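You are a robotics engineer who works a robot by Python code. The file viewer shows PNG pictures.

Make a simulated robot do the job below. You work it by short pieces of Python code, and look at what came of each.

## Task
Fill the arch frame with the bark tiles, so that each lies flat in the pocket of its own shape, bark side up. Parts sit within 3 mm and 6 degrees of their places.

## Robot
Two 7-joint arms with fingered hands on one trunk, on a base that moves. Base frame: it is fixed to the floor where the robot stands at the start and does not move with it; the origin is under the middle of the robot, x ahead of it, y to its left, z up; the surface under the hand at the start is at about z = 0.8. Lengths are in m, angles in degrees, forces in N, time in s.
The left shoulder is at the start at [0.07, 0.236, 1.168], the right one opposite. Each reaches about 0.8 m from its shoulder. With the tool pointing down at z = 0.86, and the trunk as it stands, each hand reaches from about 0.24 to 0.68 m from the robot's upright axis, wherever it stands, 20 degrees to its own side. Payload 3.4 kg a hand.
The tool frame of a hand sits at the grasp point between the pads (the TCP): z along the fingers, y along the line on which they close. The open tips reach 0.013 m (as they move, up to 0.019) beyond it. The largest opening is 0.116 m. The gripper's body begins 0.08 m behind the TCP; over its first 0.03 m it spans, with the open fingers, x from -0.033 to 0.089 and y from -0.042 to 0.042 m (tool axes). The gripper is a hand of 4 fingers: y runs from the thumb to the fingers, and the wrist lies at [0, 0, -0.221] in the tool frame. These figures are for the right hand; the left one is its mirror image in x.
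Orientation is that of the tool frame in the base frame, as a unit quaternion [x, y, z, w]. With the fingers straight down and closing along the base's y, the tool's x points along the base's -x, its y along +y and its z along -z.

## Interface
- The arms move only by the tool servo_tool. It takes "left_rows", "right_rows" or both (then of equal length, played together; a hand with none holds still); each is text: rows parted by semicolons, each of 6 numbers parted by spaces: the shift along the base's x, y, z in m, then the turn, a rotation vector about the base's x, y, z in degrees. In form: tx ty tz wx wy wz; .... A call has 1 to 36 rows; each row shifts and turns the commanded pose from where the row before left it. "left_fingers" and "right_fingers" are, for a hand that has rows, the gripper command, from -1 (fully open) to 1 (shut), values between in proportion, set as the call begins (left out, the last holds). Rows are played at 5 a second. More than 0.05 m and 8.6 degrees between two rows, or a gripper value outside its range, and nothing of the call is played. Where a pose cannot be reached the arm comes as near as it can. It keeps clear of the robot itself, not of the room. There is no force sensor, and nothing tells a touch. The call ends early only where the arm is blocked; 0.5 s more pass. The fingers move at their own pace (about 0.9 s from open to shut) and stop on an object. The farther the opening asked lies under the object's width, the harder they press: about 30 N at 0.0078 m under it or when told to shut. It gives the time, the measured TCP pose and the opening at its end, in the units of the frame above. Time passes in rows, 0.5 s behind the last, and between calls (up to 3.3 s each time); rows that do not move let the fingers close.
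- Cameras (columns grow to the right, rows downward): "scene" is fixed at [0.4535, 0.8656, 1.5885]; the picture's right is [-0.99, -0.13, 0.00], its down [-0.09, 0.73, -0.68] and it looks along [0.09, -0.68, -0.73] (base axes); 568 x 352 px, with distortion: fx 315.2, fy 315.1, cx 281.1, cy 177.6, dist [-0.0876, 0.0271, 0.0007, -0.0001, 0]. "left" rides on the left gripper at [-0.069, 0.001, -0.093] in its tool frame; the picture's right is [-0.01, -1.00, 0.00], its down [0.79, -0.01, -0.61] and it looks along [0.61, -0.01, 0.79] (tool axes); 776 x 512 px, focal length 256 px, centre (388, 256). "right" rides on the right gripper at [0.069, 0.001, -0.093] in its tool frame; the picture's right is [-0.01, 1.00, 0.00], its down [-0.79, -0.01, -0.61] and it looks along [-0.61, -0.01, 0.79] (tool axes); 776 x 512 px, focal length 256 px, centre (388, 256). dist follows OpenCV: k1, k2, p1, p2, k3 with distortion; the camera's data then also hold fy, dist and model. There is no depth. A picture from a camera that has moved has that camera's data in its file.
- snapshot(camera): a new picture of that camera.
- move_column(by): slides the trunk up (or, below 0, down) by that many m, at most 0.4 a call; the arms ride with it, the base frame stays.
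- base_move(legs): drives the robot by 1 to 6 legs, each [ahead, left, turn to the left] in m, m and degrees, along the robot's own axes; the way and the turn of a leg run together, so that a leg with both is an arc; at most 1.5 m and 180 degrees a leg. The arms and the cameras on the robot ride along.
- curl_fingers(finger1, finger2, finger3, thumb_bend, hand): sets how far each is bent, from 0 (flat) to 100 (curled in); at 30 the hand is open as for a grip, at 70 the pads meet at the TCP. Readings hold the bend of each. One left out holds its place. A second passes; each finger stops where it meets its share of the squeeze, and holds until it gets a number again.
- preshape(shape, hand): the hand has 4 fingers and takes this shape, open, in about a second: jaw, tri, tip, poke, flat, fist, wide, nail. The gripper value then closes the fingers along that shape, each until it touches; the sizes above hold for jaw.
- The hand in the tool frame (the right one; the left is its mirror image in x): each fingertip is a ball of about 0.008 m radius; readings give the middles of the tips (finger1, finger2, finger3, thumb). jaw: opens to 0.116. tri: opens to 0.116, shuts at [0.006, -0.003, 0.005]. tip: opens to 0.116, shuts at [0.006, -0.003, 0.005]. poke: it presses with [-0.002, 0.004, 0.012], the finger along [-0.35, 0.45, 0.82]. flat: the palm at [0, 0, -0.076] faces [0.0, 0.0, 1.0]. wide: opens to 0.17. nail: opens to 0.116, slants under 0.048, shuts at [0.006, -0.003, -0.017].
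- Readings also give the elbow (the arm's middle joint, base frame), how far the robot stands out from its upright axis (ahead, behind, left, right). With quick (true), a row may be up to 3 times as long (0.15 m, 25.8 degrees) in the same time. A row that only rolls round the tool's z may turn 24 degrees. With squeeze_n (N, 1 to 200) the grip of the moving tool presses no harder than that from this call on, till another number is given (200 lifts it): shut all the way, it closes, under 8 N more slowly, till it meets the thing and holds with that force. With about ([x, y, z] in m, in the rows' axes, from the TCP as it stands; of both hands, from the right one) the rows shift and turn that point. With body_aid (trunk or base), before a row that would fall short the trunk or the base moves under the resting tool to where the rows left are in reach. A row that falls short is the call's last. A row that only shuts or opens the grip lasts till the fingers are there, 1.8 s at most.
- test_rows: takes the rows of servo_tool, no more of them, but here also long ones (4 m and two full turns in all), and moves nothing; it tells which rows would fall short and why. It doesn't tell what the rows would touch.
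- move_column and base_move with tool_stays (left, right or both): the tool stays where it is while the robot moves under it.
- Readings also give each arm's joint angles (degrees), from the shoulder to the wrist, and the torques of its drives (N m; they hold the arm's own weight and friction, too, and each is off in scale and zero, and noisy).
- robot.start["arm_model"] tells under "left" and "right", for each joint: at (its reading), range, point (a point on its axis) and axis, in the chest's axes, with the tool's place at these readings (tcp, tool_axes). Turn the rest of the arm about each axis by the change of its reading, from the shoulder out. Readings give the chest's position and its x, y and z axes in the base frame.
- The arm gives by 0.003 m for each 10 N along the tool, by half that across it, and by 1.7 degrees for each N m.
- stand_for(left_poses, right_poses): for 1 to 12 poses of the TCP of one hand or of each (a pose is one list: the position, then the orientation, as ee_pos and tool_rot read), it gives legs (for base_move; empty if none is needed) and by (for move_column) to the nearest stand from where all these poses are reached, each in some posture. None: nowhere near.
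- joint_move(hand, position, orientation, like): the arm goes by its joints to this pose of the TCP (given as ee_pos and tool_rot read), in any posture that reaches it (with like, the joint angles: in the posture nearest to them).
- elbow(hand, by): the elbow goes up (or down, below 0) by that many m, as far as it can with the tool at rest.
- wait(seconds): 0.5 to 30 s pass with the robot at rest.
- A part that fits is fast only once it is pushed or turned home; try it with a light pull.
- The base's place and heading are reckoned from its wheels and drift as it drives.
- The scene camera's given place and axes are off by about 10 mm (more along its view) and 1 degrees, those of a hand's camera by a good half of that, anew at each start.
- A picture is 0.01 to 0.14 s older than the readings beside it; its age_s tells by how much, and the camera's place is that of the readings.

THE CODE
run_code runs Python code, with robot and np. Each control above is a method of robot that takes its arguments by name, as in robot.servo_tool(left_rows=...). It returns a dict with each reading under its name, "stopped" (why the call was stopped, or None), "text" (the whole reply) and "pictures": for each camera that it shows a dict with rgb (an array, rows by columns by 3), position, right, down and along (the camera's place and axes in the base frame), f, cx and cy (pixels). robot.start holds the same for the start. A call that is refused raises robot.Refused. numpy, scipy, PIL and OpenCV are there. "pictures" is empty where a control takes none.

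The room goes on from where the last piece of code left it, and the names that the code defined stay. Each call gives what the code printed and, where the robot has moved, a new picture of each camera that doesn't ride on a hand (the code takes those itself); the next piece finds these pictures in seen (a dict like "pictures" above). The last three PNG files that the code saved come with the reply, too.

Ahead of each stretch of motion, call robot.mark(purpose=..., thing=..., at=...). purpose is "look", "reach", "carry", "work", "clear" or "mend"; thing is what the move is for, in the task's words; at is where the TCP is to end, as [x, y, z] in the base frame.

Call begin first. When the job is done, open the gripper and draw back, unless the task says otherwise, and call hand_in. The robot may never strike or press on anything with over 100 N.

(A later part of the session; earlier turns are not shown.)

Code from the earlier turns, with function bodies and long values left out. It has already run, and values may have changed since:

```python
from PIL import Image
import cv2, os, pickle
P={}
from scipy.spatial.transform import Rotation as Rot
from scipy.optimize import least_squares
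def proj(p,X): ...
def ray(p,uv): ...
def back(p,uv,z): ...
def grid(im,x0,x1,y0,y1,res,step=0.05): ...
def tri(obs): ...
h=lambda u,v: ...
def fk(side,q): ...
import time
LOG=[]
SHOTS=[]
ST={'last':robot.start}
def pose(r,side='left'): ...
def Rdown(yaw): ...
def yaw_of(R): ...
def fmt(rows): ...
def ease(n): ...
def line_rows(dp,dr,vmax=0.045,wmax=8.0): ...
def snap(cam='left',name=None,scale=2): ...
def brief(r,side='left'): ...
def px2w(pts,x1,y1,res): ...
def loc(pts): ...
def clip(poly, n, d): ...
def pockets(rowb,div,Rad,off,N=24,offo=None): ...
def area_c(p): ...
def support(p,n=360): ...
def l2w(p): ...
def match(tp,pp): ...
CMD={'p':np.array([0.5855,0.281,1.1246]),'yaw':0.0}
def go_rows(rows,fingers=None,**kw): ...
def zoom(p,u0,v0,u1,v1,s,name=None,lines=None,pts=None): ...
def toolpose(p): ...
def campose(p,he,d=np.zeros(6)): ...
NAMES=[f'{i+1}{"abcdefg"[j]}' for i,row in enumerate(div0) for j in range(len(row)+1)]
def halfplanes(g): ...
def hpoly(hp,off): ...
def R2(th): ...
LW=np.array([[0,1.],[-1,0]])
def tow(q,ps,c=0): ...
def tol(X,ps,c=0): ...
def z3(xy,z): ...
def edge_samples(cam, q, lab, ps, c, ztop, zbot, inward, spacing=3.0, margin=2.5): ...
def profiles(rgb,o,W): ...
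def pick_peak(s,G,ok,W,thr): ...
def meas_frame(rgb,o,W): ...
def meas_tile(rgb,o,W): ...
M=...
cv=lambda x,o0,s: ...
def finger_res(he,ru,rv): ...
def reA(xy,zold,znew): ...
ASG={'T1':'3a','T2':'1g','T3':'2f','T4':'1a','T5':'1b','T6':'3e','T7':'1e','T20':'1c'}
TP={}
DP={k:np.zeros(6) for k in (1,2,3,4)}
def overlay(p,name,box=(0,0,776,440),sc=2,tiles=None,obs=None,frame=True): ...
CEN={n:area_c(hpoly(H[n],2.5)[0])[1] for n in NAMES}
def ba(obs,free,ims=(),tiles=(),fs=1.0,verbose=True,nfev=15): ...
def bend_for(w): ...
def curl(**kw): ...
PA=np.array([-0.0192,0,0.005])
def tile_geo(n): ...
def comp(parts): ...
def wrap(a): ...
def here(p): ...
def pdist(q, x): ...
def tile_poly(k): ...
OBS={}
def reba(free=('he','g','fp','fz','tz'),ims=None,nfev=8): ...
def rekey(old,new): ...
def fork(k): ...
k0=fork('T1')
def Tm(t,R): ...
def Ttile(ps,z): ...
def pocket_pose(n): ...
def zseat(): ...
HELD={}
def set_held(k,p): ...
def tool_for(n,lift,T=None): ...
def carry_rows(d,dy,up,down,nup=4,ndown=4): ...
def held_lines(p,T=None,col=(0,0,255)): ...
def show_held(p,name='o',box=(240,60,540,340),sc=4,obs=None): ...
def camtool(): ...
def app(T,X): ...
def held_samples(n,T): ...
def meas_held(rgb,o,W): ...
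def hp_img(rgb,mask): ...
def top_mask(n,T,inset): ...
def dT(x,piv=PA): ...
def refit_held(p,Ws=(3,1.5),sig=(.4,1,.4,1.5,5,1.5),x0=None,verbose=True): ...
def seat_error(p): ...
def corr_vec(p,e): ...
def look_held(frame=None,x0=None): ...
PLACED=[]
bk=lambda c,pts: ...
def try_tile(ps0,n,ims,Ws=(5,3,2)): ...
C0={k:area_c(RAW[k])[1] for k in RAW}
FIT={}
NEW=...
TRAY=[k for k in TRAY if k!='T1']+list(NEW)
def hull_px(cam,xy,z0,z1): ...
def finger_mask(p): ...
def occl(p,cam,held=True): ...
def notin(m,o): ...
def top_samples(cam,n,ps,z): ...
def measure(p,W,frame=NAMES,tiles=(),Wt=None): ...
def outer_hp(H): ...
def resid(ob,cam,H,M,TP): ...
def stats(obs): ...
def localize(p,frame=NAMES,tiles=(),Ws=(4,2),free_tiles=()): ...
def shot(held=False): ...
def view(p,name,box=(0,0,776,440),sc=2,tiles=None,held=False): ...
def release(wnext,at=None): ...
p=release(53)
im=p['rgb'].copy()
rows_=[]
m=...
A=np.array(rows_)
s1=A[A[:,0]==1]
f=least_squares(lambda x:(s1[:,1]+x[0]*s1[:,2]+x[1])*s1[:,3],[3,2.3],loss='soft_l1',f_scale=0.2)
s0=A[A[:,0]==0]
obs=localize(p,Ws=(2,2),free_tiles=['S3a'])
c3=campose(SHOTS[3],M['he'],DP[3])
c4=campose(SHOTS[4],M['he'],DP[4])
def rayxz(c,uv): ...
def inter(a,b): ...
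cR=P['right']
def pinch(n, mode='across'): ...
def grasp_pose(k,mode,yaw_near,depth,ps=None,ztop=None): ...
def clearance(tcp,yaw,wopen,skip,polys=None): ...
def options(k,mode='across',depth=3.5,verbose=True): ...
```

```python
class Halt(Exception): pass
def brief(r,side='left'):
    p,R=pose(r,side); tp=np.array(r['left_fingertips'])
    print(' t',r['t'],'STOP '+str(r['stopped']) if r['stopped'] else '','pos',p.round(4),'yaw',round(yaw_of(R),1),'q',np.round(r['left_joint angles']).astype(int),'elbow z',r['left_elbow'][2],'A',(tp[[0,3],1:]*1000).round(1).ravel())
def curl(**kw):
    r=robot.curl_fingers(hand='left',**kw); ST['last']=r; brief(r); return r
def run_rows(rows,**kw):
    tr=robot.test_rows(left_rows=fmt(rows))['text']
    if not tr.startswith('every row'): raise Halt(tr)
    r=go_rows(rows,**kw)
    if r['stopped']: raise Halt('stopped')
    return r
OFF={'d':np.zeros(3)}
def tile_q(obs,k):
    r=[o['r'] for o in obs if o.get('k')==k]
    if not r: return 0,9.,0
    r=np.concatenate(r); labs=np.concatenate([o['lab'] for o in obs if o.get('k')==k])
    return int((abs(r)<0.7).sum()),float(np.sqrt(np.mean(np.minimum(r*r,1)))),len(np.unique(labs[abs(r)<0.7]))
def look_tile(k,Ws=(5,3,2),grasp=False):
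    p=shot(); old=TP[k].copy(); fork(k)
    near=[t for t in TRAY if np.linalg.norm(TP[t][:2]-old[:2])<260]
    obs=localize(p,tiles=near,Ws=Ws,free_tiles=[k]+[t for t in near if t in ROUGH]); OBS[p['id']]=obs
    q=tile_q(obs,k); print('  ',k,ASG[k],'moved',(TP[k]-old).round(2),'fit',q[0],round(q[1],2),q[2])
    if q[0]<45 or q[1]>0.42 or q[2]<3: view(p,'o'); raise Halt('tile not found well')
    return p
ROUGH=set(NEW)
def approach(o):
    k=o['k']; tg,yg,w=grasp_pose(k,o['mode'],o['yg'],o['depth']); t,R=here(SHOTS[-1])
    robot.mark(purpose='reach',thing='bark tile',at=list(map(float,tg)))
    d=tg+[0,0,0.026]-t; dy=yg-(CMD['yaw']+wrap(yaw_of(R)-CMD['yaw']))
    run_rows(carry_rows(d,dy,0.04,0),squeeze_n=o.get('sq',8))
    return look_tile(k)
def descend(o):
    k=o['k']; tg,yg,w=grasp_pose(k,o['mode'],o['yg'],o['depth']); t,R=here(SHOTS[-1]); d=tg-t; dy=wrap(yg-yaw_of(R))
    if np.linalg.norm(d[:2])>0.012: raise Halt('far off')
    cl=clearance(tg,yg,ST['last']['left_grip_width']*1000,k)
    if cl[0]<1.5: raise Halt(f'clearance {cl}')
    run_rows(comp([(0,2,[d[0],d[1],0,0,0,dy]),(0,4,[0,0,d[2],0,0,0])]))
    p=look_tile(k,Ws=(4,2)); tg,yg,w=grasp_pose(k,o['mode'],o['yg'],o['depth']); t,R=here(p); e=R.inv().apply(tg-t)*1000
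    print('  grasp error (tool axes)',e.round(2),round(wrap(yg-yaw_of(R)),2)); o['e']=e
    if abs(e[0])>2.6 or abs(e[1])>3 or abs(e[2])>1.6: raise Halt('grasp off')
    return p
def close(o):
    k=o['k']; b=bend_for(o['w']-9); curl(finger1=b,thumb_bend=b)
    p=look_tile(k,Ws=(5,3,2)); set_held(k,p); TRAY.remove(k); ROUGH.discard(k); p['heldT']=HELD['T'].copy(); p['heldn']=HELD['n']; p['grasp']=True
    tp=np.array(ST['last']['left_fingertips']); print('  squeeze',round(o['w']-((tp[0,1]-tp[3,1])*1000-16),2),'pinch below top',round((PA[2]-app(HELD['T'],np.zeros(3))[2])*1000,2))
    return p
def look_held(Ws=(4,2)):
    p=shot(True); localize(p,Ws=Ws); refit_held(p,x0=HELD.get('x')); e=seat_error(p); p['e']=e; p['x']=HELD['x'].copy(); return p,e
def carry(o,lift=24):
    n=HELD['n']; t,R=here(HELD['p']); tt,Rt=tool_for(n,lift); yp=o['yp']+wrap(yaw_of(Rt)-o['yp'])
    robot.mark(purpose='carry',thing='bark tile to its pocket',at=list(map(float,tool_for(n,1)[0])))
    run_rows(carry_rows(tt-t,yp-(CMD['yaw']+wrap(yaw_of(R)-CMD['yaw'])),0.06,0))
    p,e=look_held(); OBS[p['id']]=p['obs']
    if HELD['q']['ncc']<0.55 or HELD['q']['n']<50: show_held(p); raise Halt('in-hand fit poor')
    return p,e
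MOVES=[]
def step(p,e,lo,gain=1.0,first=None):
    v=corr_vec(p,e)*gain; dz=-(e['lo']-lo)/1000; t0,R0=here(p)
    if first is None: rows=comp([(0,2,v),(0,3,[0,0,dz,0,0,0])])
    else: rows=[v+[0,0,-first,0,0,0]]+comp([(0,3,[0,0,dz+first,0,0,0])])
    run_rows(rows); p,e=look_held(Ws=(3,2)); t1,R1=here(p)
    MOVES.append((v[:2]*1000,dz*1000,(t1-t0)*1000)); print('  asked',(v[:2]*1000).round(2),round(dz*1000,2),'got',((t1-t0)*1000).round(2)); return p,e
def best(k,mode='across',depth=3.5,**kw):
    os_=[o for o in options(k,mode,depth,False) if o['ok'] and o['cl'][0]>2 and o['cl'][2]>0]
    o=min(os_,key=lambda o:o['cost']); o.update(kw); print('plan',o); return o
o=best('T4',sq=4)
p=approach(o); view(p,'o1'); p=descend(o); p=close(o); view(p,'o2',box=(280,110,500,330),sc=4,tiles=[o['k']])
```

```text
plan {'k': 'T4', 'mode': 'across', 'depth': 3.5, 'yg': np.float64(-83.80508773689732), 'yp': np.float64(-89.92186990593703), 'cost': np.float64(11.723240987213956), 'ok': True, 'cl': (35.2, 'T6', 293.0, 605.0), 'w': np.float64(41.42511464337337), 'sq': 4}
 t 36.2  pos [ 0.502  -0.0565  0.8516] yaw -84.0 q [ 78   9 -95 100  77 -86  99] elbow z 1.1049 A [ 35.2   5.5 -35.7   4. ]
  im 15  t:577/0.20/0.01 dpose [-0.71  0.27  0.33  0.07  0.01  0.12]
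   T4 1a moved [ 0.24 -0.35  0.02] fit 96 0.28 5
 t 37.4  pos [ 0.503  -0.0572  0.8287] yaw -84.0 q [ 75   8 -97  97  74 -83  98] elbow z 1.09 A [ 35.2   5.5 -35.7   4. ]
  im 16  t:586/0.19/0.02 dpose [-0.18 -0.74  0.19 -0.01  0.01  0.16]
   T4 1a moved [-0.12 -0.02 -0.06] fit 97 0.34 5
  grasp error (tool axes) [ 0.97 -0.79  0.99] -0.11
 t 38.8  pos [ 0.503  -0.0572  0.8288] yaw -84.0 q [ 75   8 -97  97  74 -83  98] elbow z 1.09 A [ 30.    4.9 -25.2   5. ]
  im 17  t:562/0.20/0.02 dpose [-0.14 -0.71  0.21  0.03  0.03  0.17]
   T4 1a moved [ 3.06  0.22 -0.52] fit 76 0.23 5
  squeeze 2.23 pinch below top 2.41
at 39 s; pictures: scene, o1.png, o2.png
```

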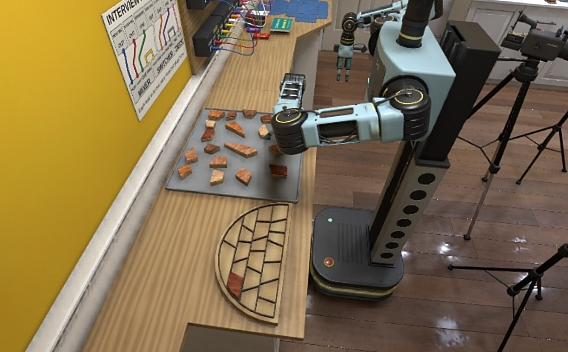

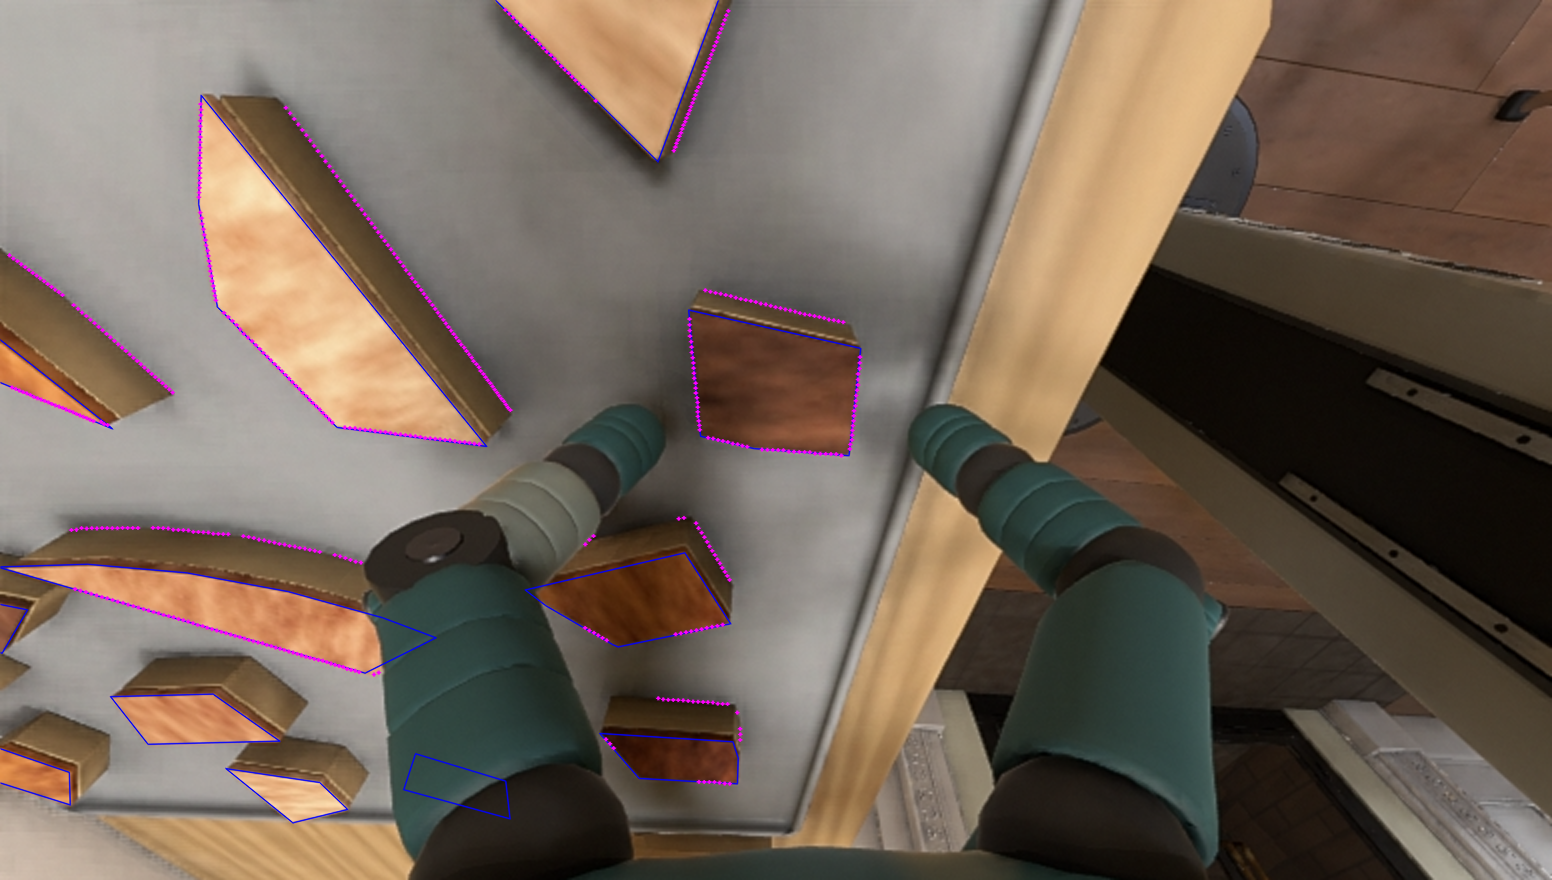

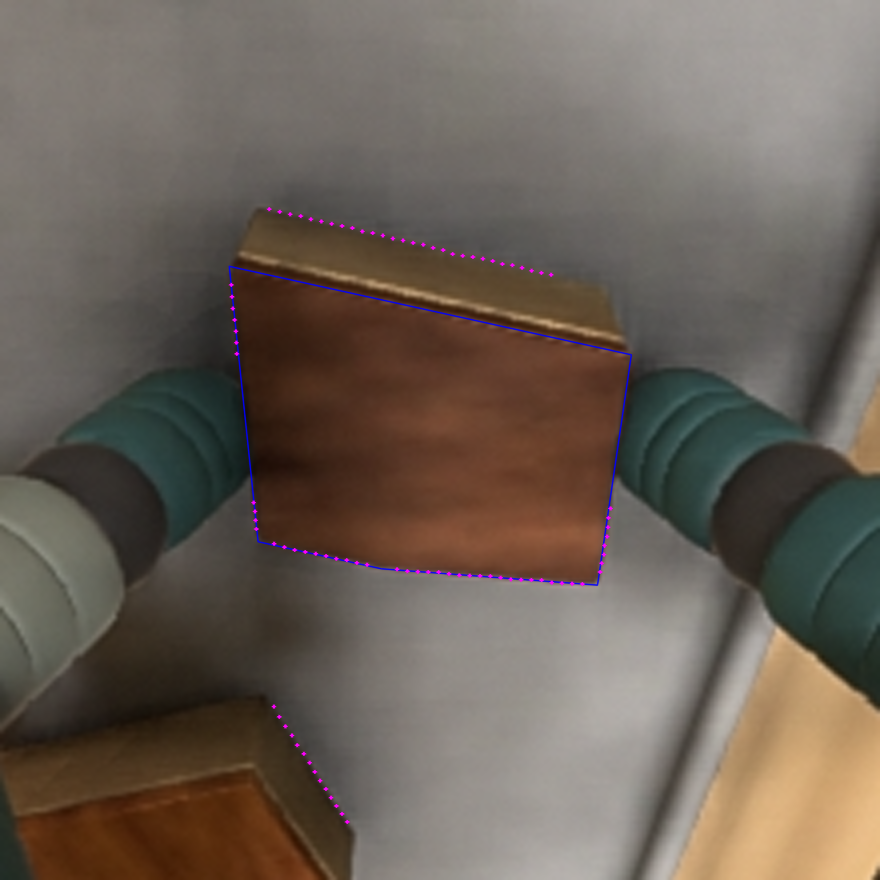

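```python
p,e=carry(o)
p,e=step(p,e,9.0)
show_held(p,obs=[dict(uv=HELD['uv'])],box=(300,110,480,300),sc=5); view(p,'o2',tiles=[],held=True)
```

```text
t 44.6  pos [0.5027 0.6005 0.869 ] yaw -89.5 q [ 80  96 -94  84  92 -76 -11] elbow z 1.1637 A [ 28.7   5.1 -25.2   5. ]
  im 18  f:421/0.13/0.00 o:49/0.13/0.00 s:102/0.26/0.01 dpose [-0.78  0.3   0.77 -0.03 -0.08 -0.04]
  in hand [ 0.02  0.19  0.29  0.99 -0.18  0.03] edges [(0, 73, np.float64(0.31)), (1, 32, np.float64(0.14)), (2, 32, np.float64(0.17))] ncc 0.89
  seat {'dxy': [0.56, -0.75], 'dth': -0.21, 'lift': 23.35, 'lo': 23.0, 'hi': 23.7, 'gap': 0.14, 'tilt': [0.95, 0.03]}
 t 45.5  pos [0.5001 0.6027 0.8553] yaw -89.4 q [ 78  95 -95  83  93 -74 -12] elbow z 1.1613 A [ 28.7   5.1 -25.2   5. ]
  im 19  f:421/0.11/0.00 o:48/0.13/0.00 s:116/0.22/0.01 dpose [-0.25  0.02  0.46 -0.01 -0.1  -0.06]
  in hand [ 0.08  0.22  0.39  1.09 -0.04 -0.05] edges [(0, 71, np.float64(0.37)), (1, 32, np.float64(0.11)), (2, 32, np.float64(0.23))] ncc 0.9
  seat {'dxy': [-0.92, 1.8], 'dth': -0.09, 'lift': 9.27, 'lo': 8.86, 'hi': 9.69, 'gap': -0.9, 'tilt': [1.11, -0.05]}
  asked [-0.63  0.74] -14.0 got [ -1.47   2.47 -14.  ]
at 45 s; pictures: scene, o.png, o2.png
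```

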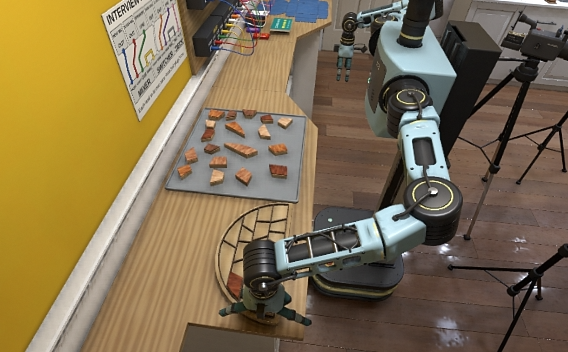

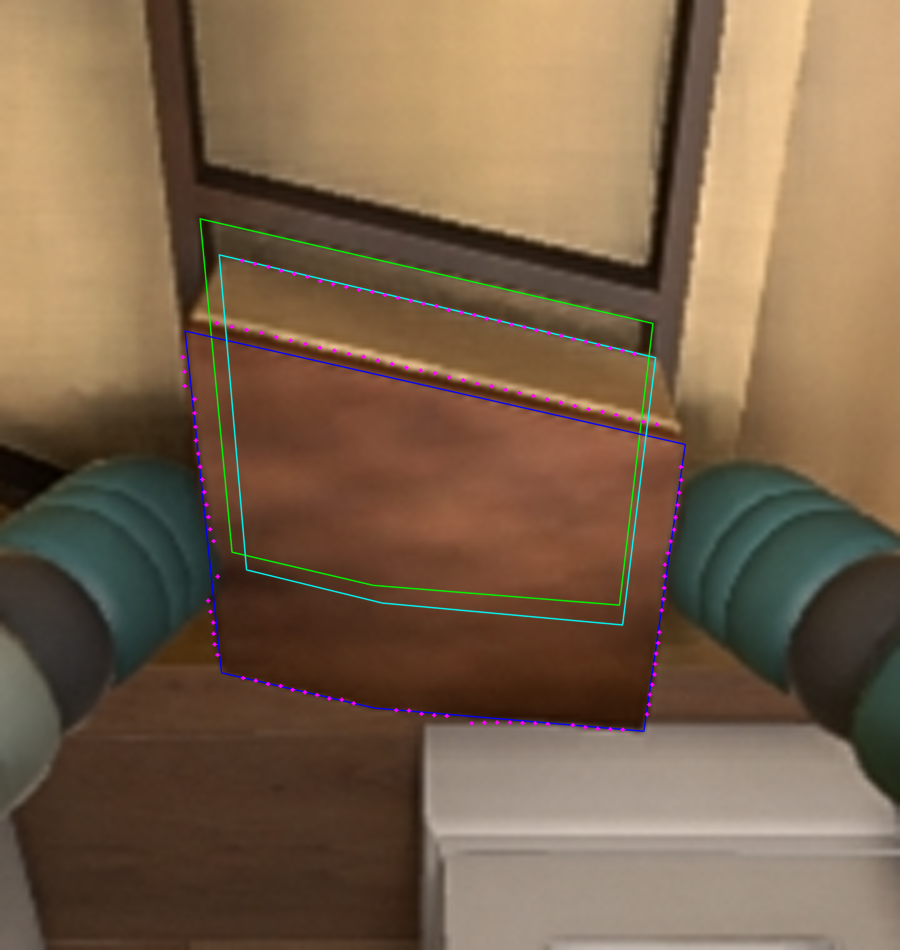

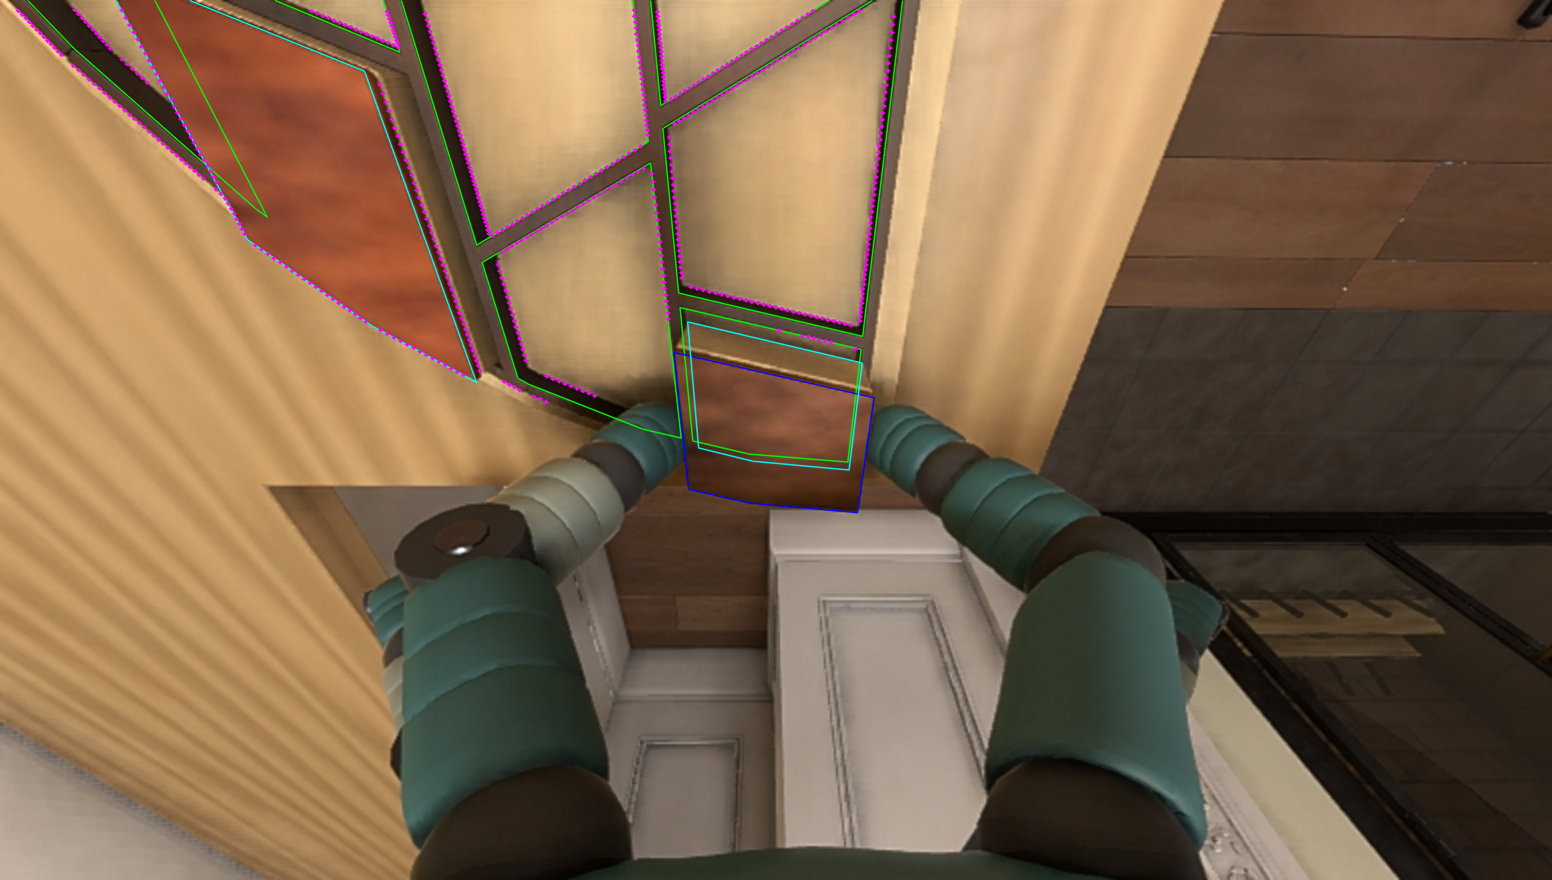

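```python
def offsets(last=20):
    for c,yw,r in LOG[-last:]:
        ps=[s for s in SHOTS if s['cam']=='left' and s['id'] in DP and np.allclose(s['tcp'],pose(r)[0],atol=1e-9)]
        if ps:
            t,R=here(ps[0]); print(ps[0]['id'],c.round(3),'off',((t-c)*1000).round(2),round(wrap(yaw_of(R)-yw),2),'tilt',np.degrees(R.as_matrix()[:2,2]).round(2),r['left_joint angles'],r['left_joint torques'][:4],r['chest position'])
offsets()
```

```text
3 [0.56  0.245 1.   ] off [-1.05 -1.21 -0.05] -0.12 tilt [-0.27  0.32] [93.4, 64.7, -83.7, 118.5, 95.9, -97.9, 49.2] [9.33, 0.42, 6.2, -0.59] [0.1488, -0.0005, 1.1668]
4 [0.53  0.187 0.875] off [-0.   -0.76  1.37] 0.11 tilt [-0.05  0.29] [82.7, 57.8, -95.1, 124.2, 80.3, -83.1, -37.7] [8.25, 0.25, 5.49, 0.38] [0.1497, -0.001, 1.1652]
6 [0.553 0.178 0.826] off [-1.5   0.64 -0.01] -0.05 tilt [-0.04  0.14] [77.4, 52.5, -97.6, 115.5, 75.1, -77.7, -41.1] [9.26, 0.95, 5.51, 1.15] [0.1498, -0.001, 1.1652]
9 [0.584 0.174 0.827] off [-0.08 -0.28 -0.1 ] -0.3 tilt [-0.14  0.08] [78.9, 47.9, -97.5, 107.5, 77.9, -77.5, -39.8] [10.98, 0.4, 5.69, 0.59] [0.1499, -0.0011, 1.165]
11 [0.584 0.561 0.86 ] off [-1.66 -0.15  1.83] 0.03 tilt [-0.17  0.41] [75.4, 80.4, -87.8, 74.8, 90.5, -77.6, -4.5] [7.77, 3.61, 6.0, -0.18] [0.1498, -0.0001, 1.1663]
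12 [0.586 0.56  0.853] off [-0.92 -0.33  1.7 ] -0.01 tilt [-0.12 -0.13] [74.6, 79.4, -88.0, 73.3, 91.2, -76.7, -5.7] [7.35, 3.65, 5.7, -0.2] [0.1499, 0.0, 1.1663]
13 [0.585 0.561 0.845] off [-0.4  -0.13  1.14] 0.03 tilt [-0.09 -0.12] [73.5, 78.8, -88.3, 72.4, 91.5, -75.3, -6.0] [6.99, 3.76, 5.21, -0.34] [0.1496, -0.0002, 1.1664]
15 [ 0.503 -0.057  0.852] off [-2.15  0.14 -0.15] 0.04 tilt [-0.17  0.1 ] [77.6, 8.6, -94.9, 100.0, 76.8, -85.6, 98.7] [10.26, -0.64, 6.13, 1.13] [0.1496, -0.0013, 1.1648]
16 [ 0.505 -0.058  0.827] off [-1.35 -0.76  0.83] 0.09 tilt [-0.18  0.16] [75.3, 7.8, -96.7, 97.4, 74.5, -83.4, 97.6] [10.16, -0.71, 5.85, 0.97] [0.1496, -0.0013, 1.1648]
18 [0.502 0.602 0.869] off [-0.65 -1.47  0.71] -0.09 tilt [-0.14  0.27] [79.9, 95.7, -94.1, 84.3, 92.1, -76.2, -11.1] [4.07, 2.82, 6.07, -0.52] [0.148, 0.0005, 1.1654]
19 [0.501 0.603 0.855] off [-1.49  0.26  0.72] -0.27 tilt [-0.2   0.22] [78.5, 95.0, -95.4, 83.0, 92.8, -73.7, -11.8] [4.11, 2.41, 5.86, -0.69] [0.1481, 0.0006, 1.1654]
at 45 s; pictures: none, as the robot has not moved
```

```python
def trim(p,e,lo=None,gain=0.9):
    v=corr_vec(p,e)*gain; dz=-max(0,e['lo']-(8.4 if lo is None else lo))/1000; t0,R0=here(p)
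    run_rows([v+[0,0,dz,0,0,0]]); p,e=look_held(Ws=(3,2)); t1,R1=here(p)
    MOVES.append((v[:2]*1000,dz*1000,(t1-t0)*1000)); print('  trim asked',(v[:2]*1000).round(2),round(dz*1000,2),'got',((t1-t0)*1000).round(2)); return p,e
def insert(p,e,lo=1.2):
    x0=HELD['x'].copy(); p,e=step(p,e,lo,gain=0.7,first=0.0008); dx=HELD['x']-x0
    if e['lift']>lo+2.2 or abs(dx[3])>2 or abs(dx[4])>2.5 or abs(dx[2])>1 or HELD['q']['ncc']<0.55: show_held(p); raise Halt(f'not in {dx}')
    return p,e
p,e=trim(p,e)
if e['gap']>0.1:
    p,e=insert(p,e)
show_held(p,obs=[dict(uv=HELD['uv'])],box=(300,110,480,300),sc=5); offsets(3)
```

```text
t 46.0  pos [0.5003 0.6021 0.8539] yaw -89.5 q [ 78  95 -95  83  93 -74 -12] elbow z 1.1613 A [ 28.7   5.1 -25.2   5. ]
  im 20  f:430/0.11/0.00 o:51/0.14/0.00 s:117/0.24/0.02 dpose [ 0.39  0.02  0.69 -0.03 -0.1   0.04]
  in hand [ 0.03  0.23  0.29  1.07 -0.19 -0.02] edges [(0, 73, np.float64(0.4)), (1, 32, np.float64(0.11)), (2, 32, np.float64(0.19))] ncc 0.9
  seat {'dxy': [-0.08, 0.15], 'dth': -0.17, 'lift': 8.57, 'lo': 8.19, 'hi': 8.95, 'gap': 0.64, 'tilt': [1.04, 0.03]}
  trim asked [ 0.8  -1.62] -0.46 got [ 0.83 -1.58 -0.78]
 t 47.1  pos [0.5027 0.6016 0.8497] yaw -89.0 q [ 78  94 -96  83  93 -72 -11] elbow z 1.1619 A [ 28.7   5.1 -25.2   4.1]
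  im 21  f:437/0.11/0.00 o:40/0.16/0.00 s:123/0.26/0.01 dpose [-0.37  0.28 -0.27  0.04 -0.08  0.01]
  in hand [ 1.52 -0.15 -1.05  1.18 -8.08  0.15] edges [(0, 73, np.float64(0.27)), (1, 10, np.float64(0.57)), (2, 30, np.float64(1.29))] ncc 0.89
  seat {'dxy': [0.6, -1.02], 'dth': 0.16, 'lift': 3.04, 'lo': 0.48, 'hi': 5.41, 'gap': 0.06, 'tilt': [1.1, 8.05]}
  asked [ 0.02 -0.11] -6.99 got [ 0.94 -0.29 -7.11]
Traceback (most recent call last):
  File "code40", line 12, in <module>
    p,e=insert(p,e)
        ~~~~~~^^^^^
  File "code40", line 8, in insert
    if e['lift']>lo+2.2 or abs(dx[3])>2 or abs(dx[4])>2.5 or abs(dx[2])>1 or HELD['q']['ncc']<0.55: show_held(p); raise Halt(f'not in {dx}')
                                                                                                                  ^^^^^^^^^^^^^^^^^^^^^^^^^^
Halt: not in [ 1.49349734 -0.37979877 -1.33883553  0.10961406 -7.89432699  0.17234819]
at 47 s; pictures: scene, o.png
```

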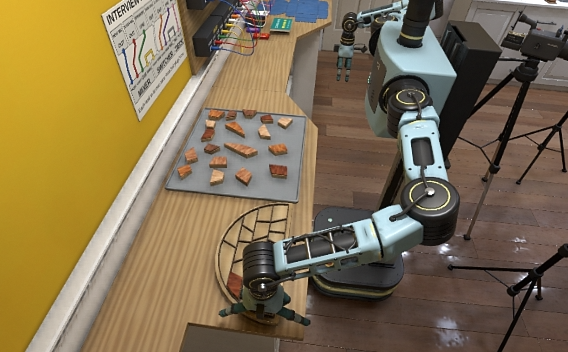

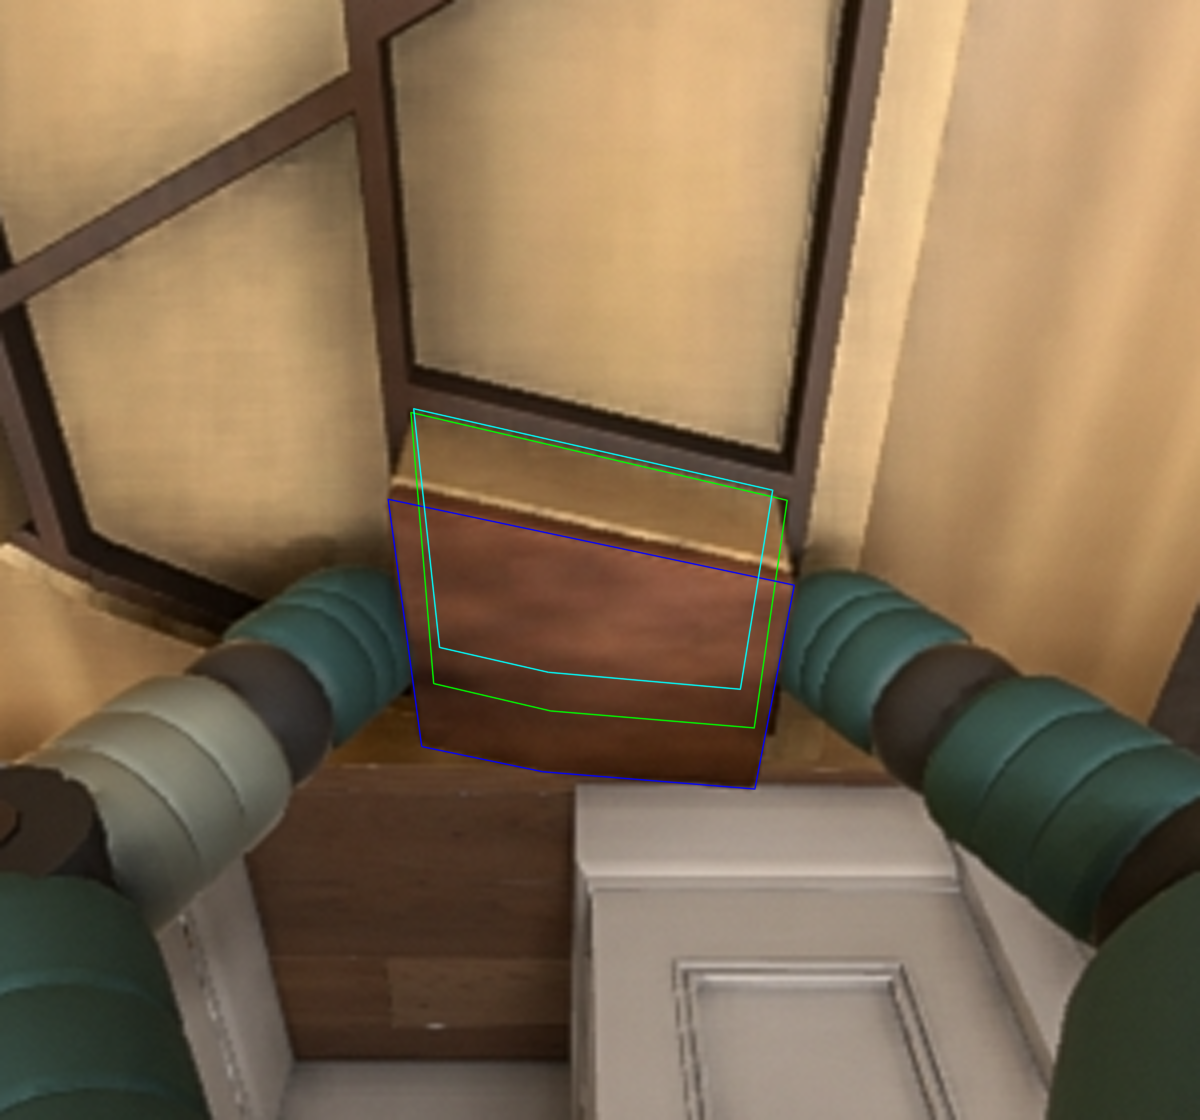

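```python
p=SHOTS[-1]
refit_held(p,Ws=(4,2,1.5),sig=(2,1,2,2,15,2),x0=HELD['x']); e=seat_error(p)
n=HELD['n']; Tw=Tm(*here(p))@HELD['T']; Hh=halfplanes(M['g'])[n]; q=hpoly(Hh,M['tz'][3])[0]; B=app(Tw,z3((q-CEN[n])@LW.T/1000,-M['tz'][1])); ql=tol(B,M['fp'])
print(np.c_[ql,B[:,2]*1000-(M['fz'][0]-M['fz'][1]),-(ql@Hh[:4,:2].T-Hh[:4,2]+M['fz'][2]),-(ql@Hh[4:,:2].T-Hh[4:,2]+M['fz'][2]).max(1)].round(2))
a=show_held(p,None,obs=[dict(uv=HELD['uv'])],box=(325,145,455,270),sc=6); b=zoom(p,325,145,455,270,6); c=zoom(SHOTS[20],325,145,455,270,6)
Image.fromarray(np.hstack([a,b])).save('z1.png'); Image.fromarray(c).save('z2.png'); offsets(4)
```

```text
in hand [ 1.56 -0.12 -1.    1.01 -8.2   0.45] edges [(0, 76, np.float64(0.28)), (1, 32, np.float64(0.22)), (2, 32, np.float64(1.44))] ncc 0.89
  seat {'dxy': [0.67, -1.02], 'dth': -0.14, 'lift': 3.01, 'lo': 0.43, 'hi': 5.48, 'gap': 0.11, 'tilt': [0.95, 8.17]}
[[-126.98   44.2     5.48   42.66    0.21  954.26    0.11   33.65]
 [-159.88   44.24    0.75   42.7     0.16  954.22   32.26    1.87]
 [-163.79   29.68    0.43   28.14   14.73  968.78   32.98    1.85]
 [-166.19    3.09    0.54    1.55   41.32  995.37   29.66    1.94]
 [-136.01    3.05    4.88    1.51   41.36  995.41    0.17   32.  ]]
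18 [0.502 0.602 0.869] off [-0.65 -1.47  0.71] -0.09 tilt [-0.14  0.27] [79.9, 95.7, -94.1, 84.3, 92.1, -76.2, -11.1] [4.07, 2.82, 6.07, -0.52] [0.148, 0.0005, 1.1654]
19 [0.501 0.603 0.855] off [-1.49  0.26  0.72] -0.27 tilt [-0.2   0.22] [78.5, 95.0, -95.4, 83.0, 92.8, -73.7, -11.8] [4.11, 2.41, 5.86, -0.69] [0.1481, 0.0006, 1.1654]
20 [0.502 0.601 0.855] off [-1.46  0.31  0.4 ] -0.4 tilt [-0.16  0.28] [78.5, 95.0, -95.4, 83.3, 92.7, -73.5, -11.5] [4.24, 3.3, 5.97, -0.42] [0.1481, 0.0006, 1.1654]
21 [0.502 0.601 0.848] off [-0.53  0.14  0.27] -0.04 tilt [-0.24  0.14] [77.8, 94.2, -96.0, 82.6, 93.1, -72.4, -11.1] [3.88, 1.61, 5.5, -0.46] [0.1479, 0.0007, 1.1655]
at 47 s; pictures: z1.png, z2.png
```

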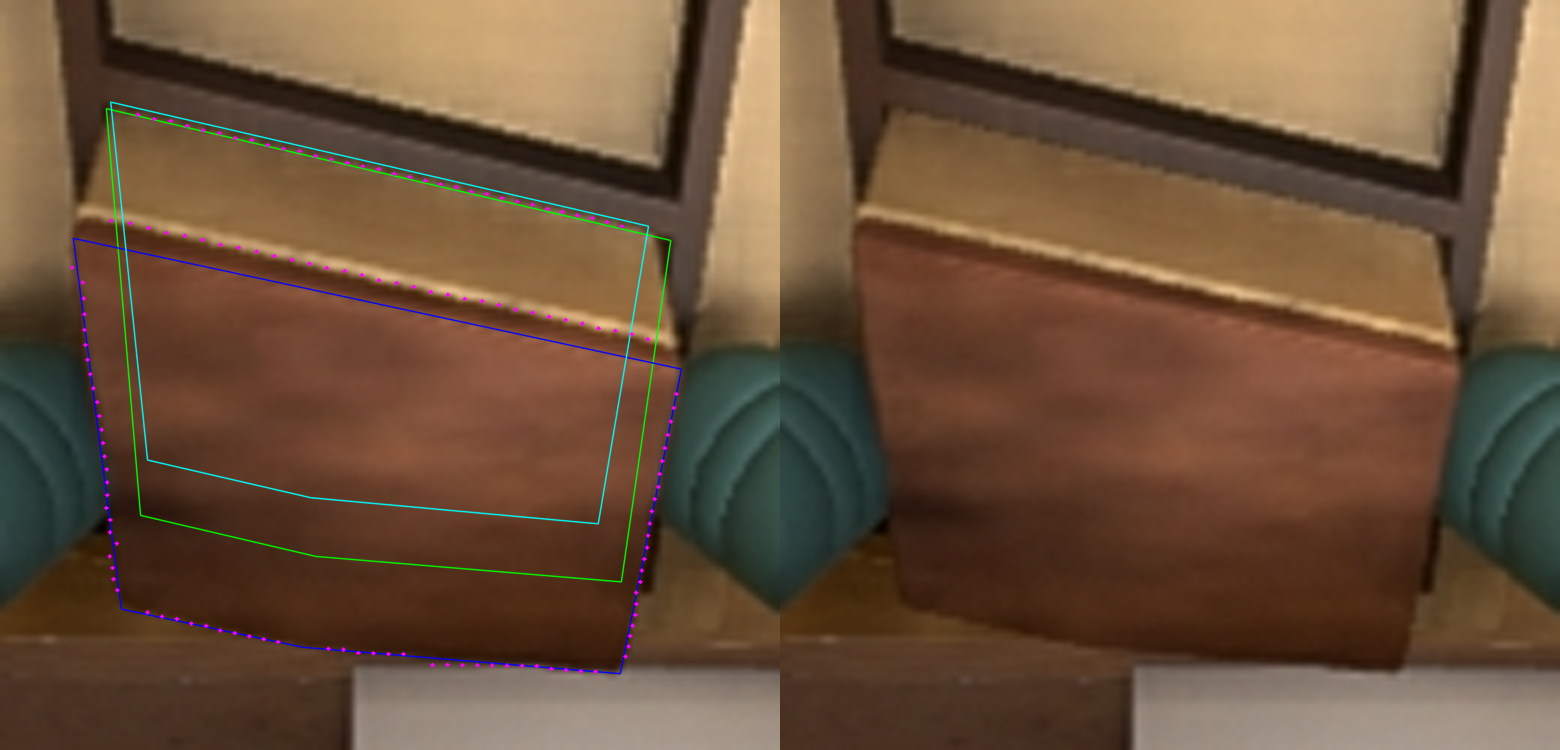

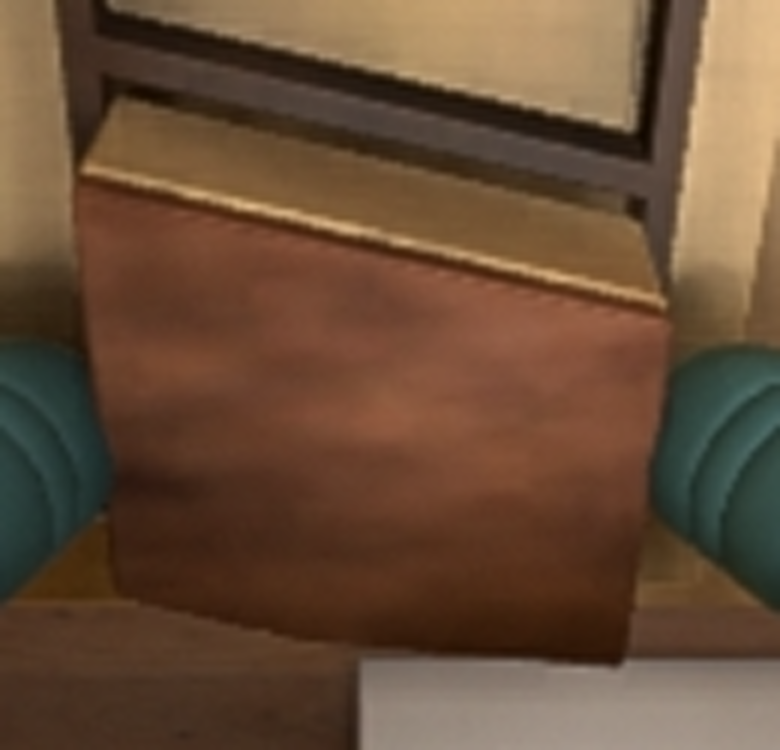

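```python
def look_held(Ws=(4,2),loose=False):
    p=shot(True); localize(p,Ws=Ws); refit_held(p,x0=HELD.get('x'),verbose=not loose,**(dict(Ws=(6,4,2,1.5),sig=(2,1,2,2,15,2)) if loose else {}))
    if loose: print('  in hand',HELD['x'].round(2),{k:round(float(v),2) for k,v in HELD['q'].items()})
    e=seat_error(p); p['e']=e; p['x']=HELD['x'].copy(); return p,e
robot.mark(purpose='mend',thing='bark tile tilted in its pocket',at=[0.502,0.602,0.846])
run_rows(comp([(0,2,[-0.0005,0.0008,0,0,0,0]),(0,3,[0,0,-0.0024,0,0,0])]))
p,e=look_held(loose=True); show_held(p,obs=[dict(uv=HELD['uv'])],box=(325,145,455,270),sc=6)
```

```text
t 47.7  pos [0.5013 0.6031 0.846 ] yaw -89.0 q [ 78  94 -96  82  93 -72 -11] elbow z 1.1619 A [ 28.7   5.1 -25.2   4.1]
  im 22  f:431/0.10/0.00 o:37/0.17/0.00 s:125/0.24/0.02 dpose [-0.25 -0.45  0.39  0.03 -0.09 -0.  ]
  in hand [ 1.38  0.1  -0.94  1.21 -7.02  0.64] {'ncc': 0.89, 'n': 113.0, 'mad': 0.27}
  seat {'dxy': [0.06, -0.08], 'dth': -0.32, 'lift': 1.27, 'lo': -0.98, 'hi': 3.27, 'gap': 0.74, 'tilt': [1.18, 6.99]}
at 48 s; pictures: scene, o.png
```

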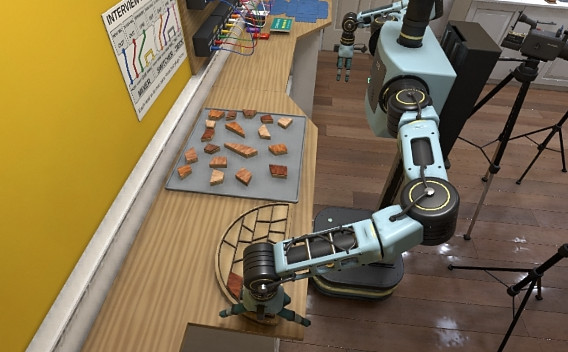

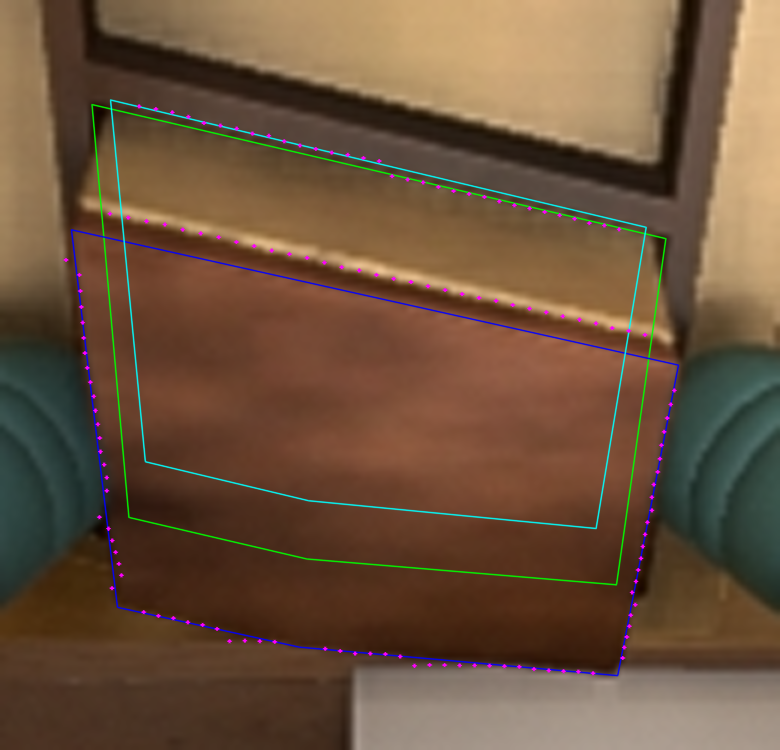

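```python
p=release(52)
def seated_check(p,n,name=None):
    # free height and tilt of a seated tile from its top edges and bevel line
    cam=campose(p,M['he'],DP[p['id']]); ob=[o for o in p['obs'] if o.get('k')=='S'+n]
    if not ob: return None
    ob=ob[0]; hp=halfplanes(M['g'])[n][ob['lab']]; d=ray(cam,ob['uv'])
    def f(x):
        T=Ttile(TP['S'+n]+[x[0],x[1],x[2]],zseat()+x[3])@Tm([0,0,0],Rot.from_rotvec(np.radians([x[4],x[5],0]))); Ti=np.linalg.inv(T)
        c=app(Ti,cam['position']); dd=d@Ti[:3,:3].T; z=np.where(ob['top'],-M['bz'][0]/1000,0); X=c+dd*((z-c[2])/dd[:,2])[:,None]
        q=X[:,:2]*1000@LW+CEN[n]; r=((q*hp[:,:2]).sum(1)-hp[:,2]+np.where(ob['top'],M['bz'][1],M['bz'][2]))*ob['sc']
        return np.r_[r,x/[8,8,8,10,20,20]]
    s=least_squares(f,np.zeros(6),loss='soft_l1',f_scale=0.3); print('  free fit',n,'dz',round(s.x[3],2),'tilt',s.x[4:].round(1),'mad',round(1.48*np.median(abs(s.fun[:-6])),2)); return s.x
seated_check(p,'1a'); view(p,'o',box=(280,100,500,300),sc=5,tiles=[])
```

```text
t 49.0  pos [0.5012 0.6035 0.846 ] yaw -89.0 q [ 78  94 -96  82  93 -72 -11] elbow z 1.1619 A [ 33.1   6.2 -35.1   5.2]
  im 23  f:435/0.11/0.00 o:37/0.19/0.00 s:205/0.27/0.01 dpose [-0.3  -0.32  0.33  0.06 -0.09 -0.  ]
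  seated 1a off [-0.51  0.28 -0.04] n 79 mad 0.27 out 0.01
  free fit 1a dz -0.86 tilt [ 0.4 -0.2] mad 0.15
at 49 s; pictures: scene, o.png
```

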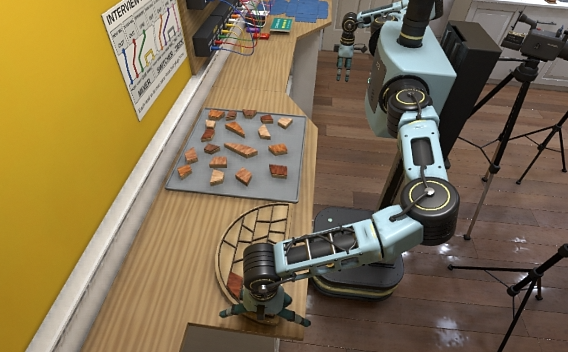

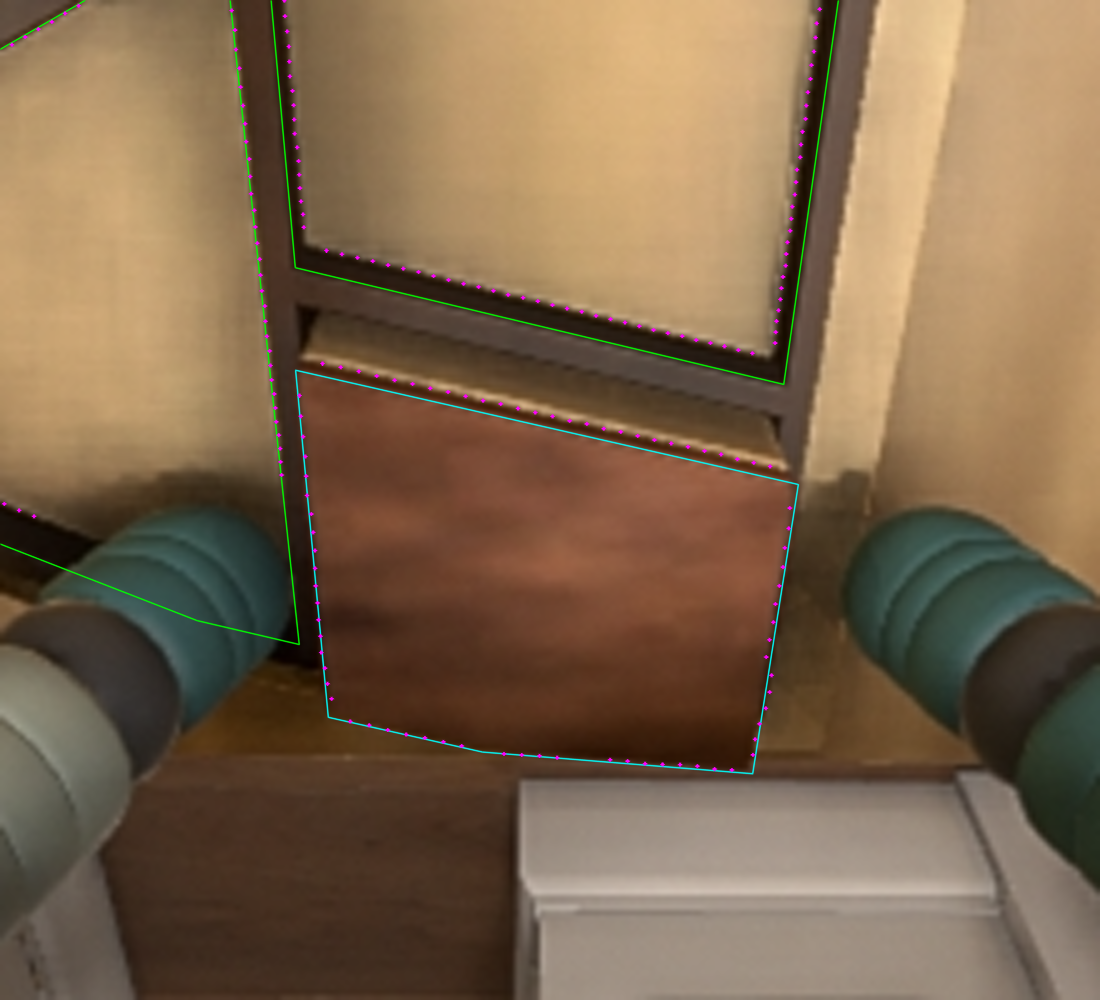

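```python
M['sz']=np.array([0.,0.])
def zseat(): return M['fz'][0]-M['fz'][1]+M['tz'][1]+M['sz'][0]
def resid(ob,cam,H,M,TP):
    kd=ob['kind']; hp=(outer_hp(H) if kd=='o' else H[ob['n']])[ob['lab']]
    if kd in 'fo':
        z=np.where(ob['top'],M['fz'][0],M['fz'][0]-M['fz'][1]); q=tol(back(cam,ob['uv'],z/1000),M['fp']); sg=1 if kd=='f' else -1; off=sg*M['fz'][2]; bias=sg*M['fz'][3]
    elif kd=='t':
        z=np.where(ob['top'],M['tz'][0],M['tz'][0]-M['tz'][1]); q=tol(back(cam,ob['uv'],z/1000),TP[ob['k']],CEN[ob['n']]); off=np.where(ob['top'],M['tz'][2],M['tz'][3]); bias=M['tz'][4]
    else:
        zs=M['fz'][0]-M['fz'][1]+M['tz'][1]+M['sz'][0]; z=np.where(ob['top'],zs-M['bz'][0],zs); q=tol(back(cam,ob['uv'],z/1000),TP[ob['k']],CEN[ob['n']]); off=np.where(ob['top'],M['bz'][1],M['bz'][2]+M['sz'][1]); bias=0
    return ((q*hp[:,:2]).sum(1)-hp[:,2]+off)*ob['sc']-bias
# one pose per tile while it has not been touched
def merge(base,ims):
    for i in ims:
        for ob in OBS[i]:
            if ob.get('k','').startswith(base+'_') or ob.get('k')==base: ob['k']=tgt_
tgt_=[ob['k'] for ob in OBS[16] if ob.get('k','').startswith('T4')][0]; merge('T4',[2,4,6,9,10,15,16])
for i in (19,20): OBS[i]=SHOTS[i]['obs']
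t0=time.time()
reba(free=('he','g','fp','fz','tz','sz'),ims=[2,3,4,6,9,11,13,14,15,16,18,19,23],nfev=6); print(M['sz'],M['g'].round(2),time.time()-t0)
for n in PLACED: print(n,(TP['S'+n]-pocket_pose(n)).round(2))
```

```text
im2f n=666 mad=0.17 out=0.03; im2t n=320 mad=0.17 out=0.03; im3f n=522 mad=0.16 out=0.00; im3t n=190 mad=0.30 out=0.08; im4f n=737 mad=0.09 out=0.00; im4t n=396 mad=0.15 out=0.01; im6f n=305 mad=0.10 out=0.00; im6t n=399 mad=0.13 out=0.01; im9f n=234 mad=0.09 out=0.00; im9t n=530 mad=0.11 out=0.00; im11f n=702 mad=0.10 out=0.00; im13f n=724 mad=0.10 out=0.00; im14f n=688 mad=0.09 out=0.00; im15t n=577 mad=0.15 out=0.01; im16t n=586 mad=0.13 out=0.02; im18f n=421 mad=0.11 out=0.00; im19f n=421 mad=0.09 out=0.00; im23f n=435 mad=0.08 out=0.00; 
he [-7.55  3.04 -4.57  0.61  0.1   0.16 -0.11 -0.22 -0.13]
fp [480.2  434.34   0.09]
fz [831.16   7.09   1.54   0.2 ]
tz [825.04  19.35   2.27   2.43   0.02]
{2: [-0.11, -0.68, 0.04, -0.02, 0.01, -0.02], 3: [0.27, 0.4, 0.34, 0.01, -0.01, -0.01], 4: [0.55, 0.22, 0.01, 0.06, 0.03, 0.07], 6: [-0.38, -0.22, -0.76, 0.05, 0.0, 0.04], 9: [-0.1, -0.27, -0.22, -0.04, -0.04, -0.05], 11: [-0.04, -0.25, -0.09, 0.0, -0.0, 0.01], 13: [-0.67, 0.37, -0.31, 0.04, 0.03, -0.05], 14: [-0.6, 0.36, -0.36, 0.03, 0.03, 0.04], 15: [-0.52, 0.54, 0.15, 0.0, 0.0, 0.02], 16: [0.07, -0.44, -0.04, -0.09, 0.0, 0.03], 18: [-0.65, 0.25, 0.69, -0.02, -0.03, -0.03], 19: [-0.11, -0.02, 0.38, -0.01, -0.05, -0.05], 23: [-0.16, -0.36, 0.22, 0.04, -0.04, 0.0]}
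[0.02101727 0.1441421 ] [  46.     87.98  126.    169.94 -135.04    0.22  -71.06   -0.48  -23.22   -0.17   23.29    0.32   67.09   -0.    115.96   -0.41  -97.05   -0.47  -63.01    0.36    3.07   -0.12   51.07   -0.53
   98.99   -0.07  -86.01    0.34  -22.93   -0.53   23.87    0.01   57.1     0.56    0.97    0.49    0.01] 24.549083948135376
3a [-0.51 -0.61 -0.13]
1a [-0.42  0.32 -0.06]
at 49 s; pictures: none, as the robot has not moved
```

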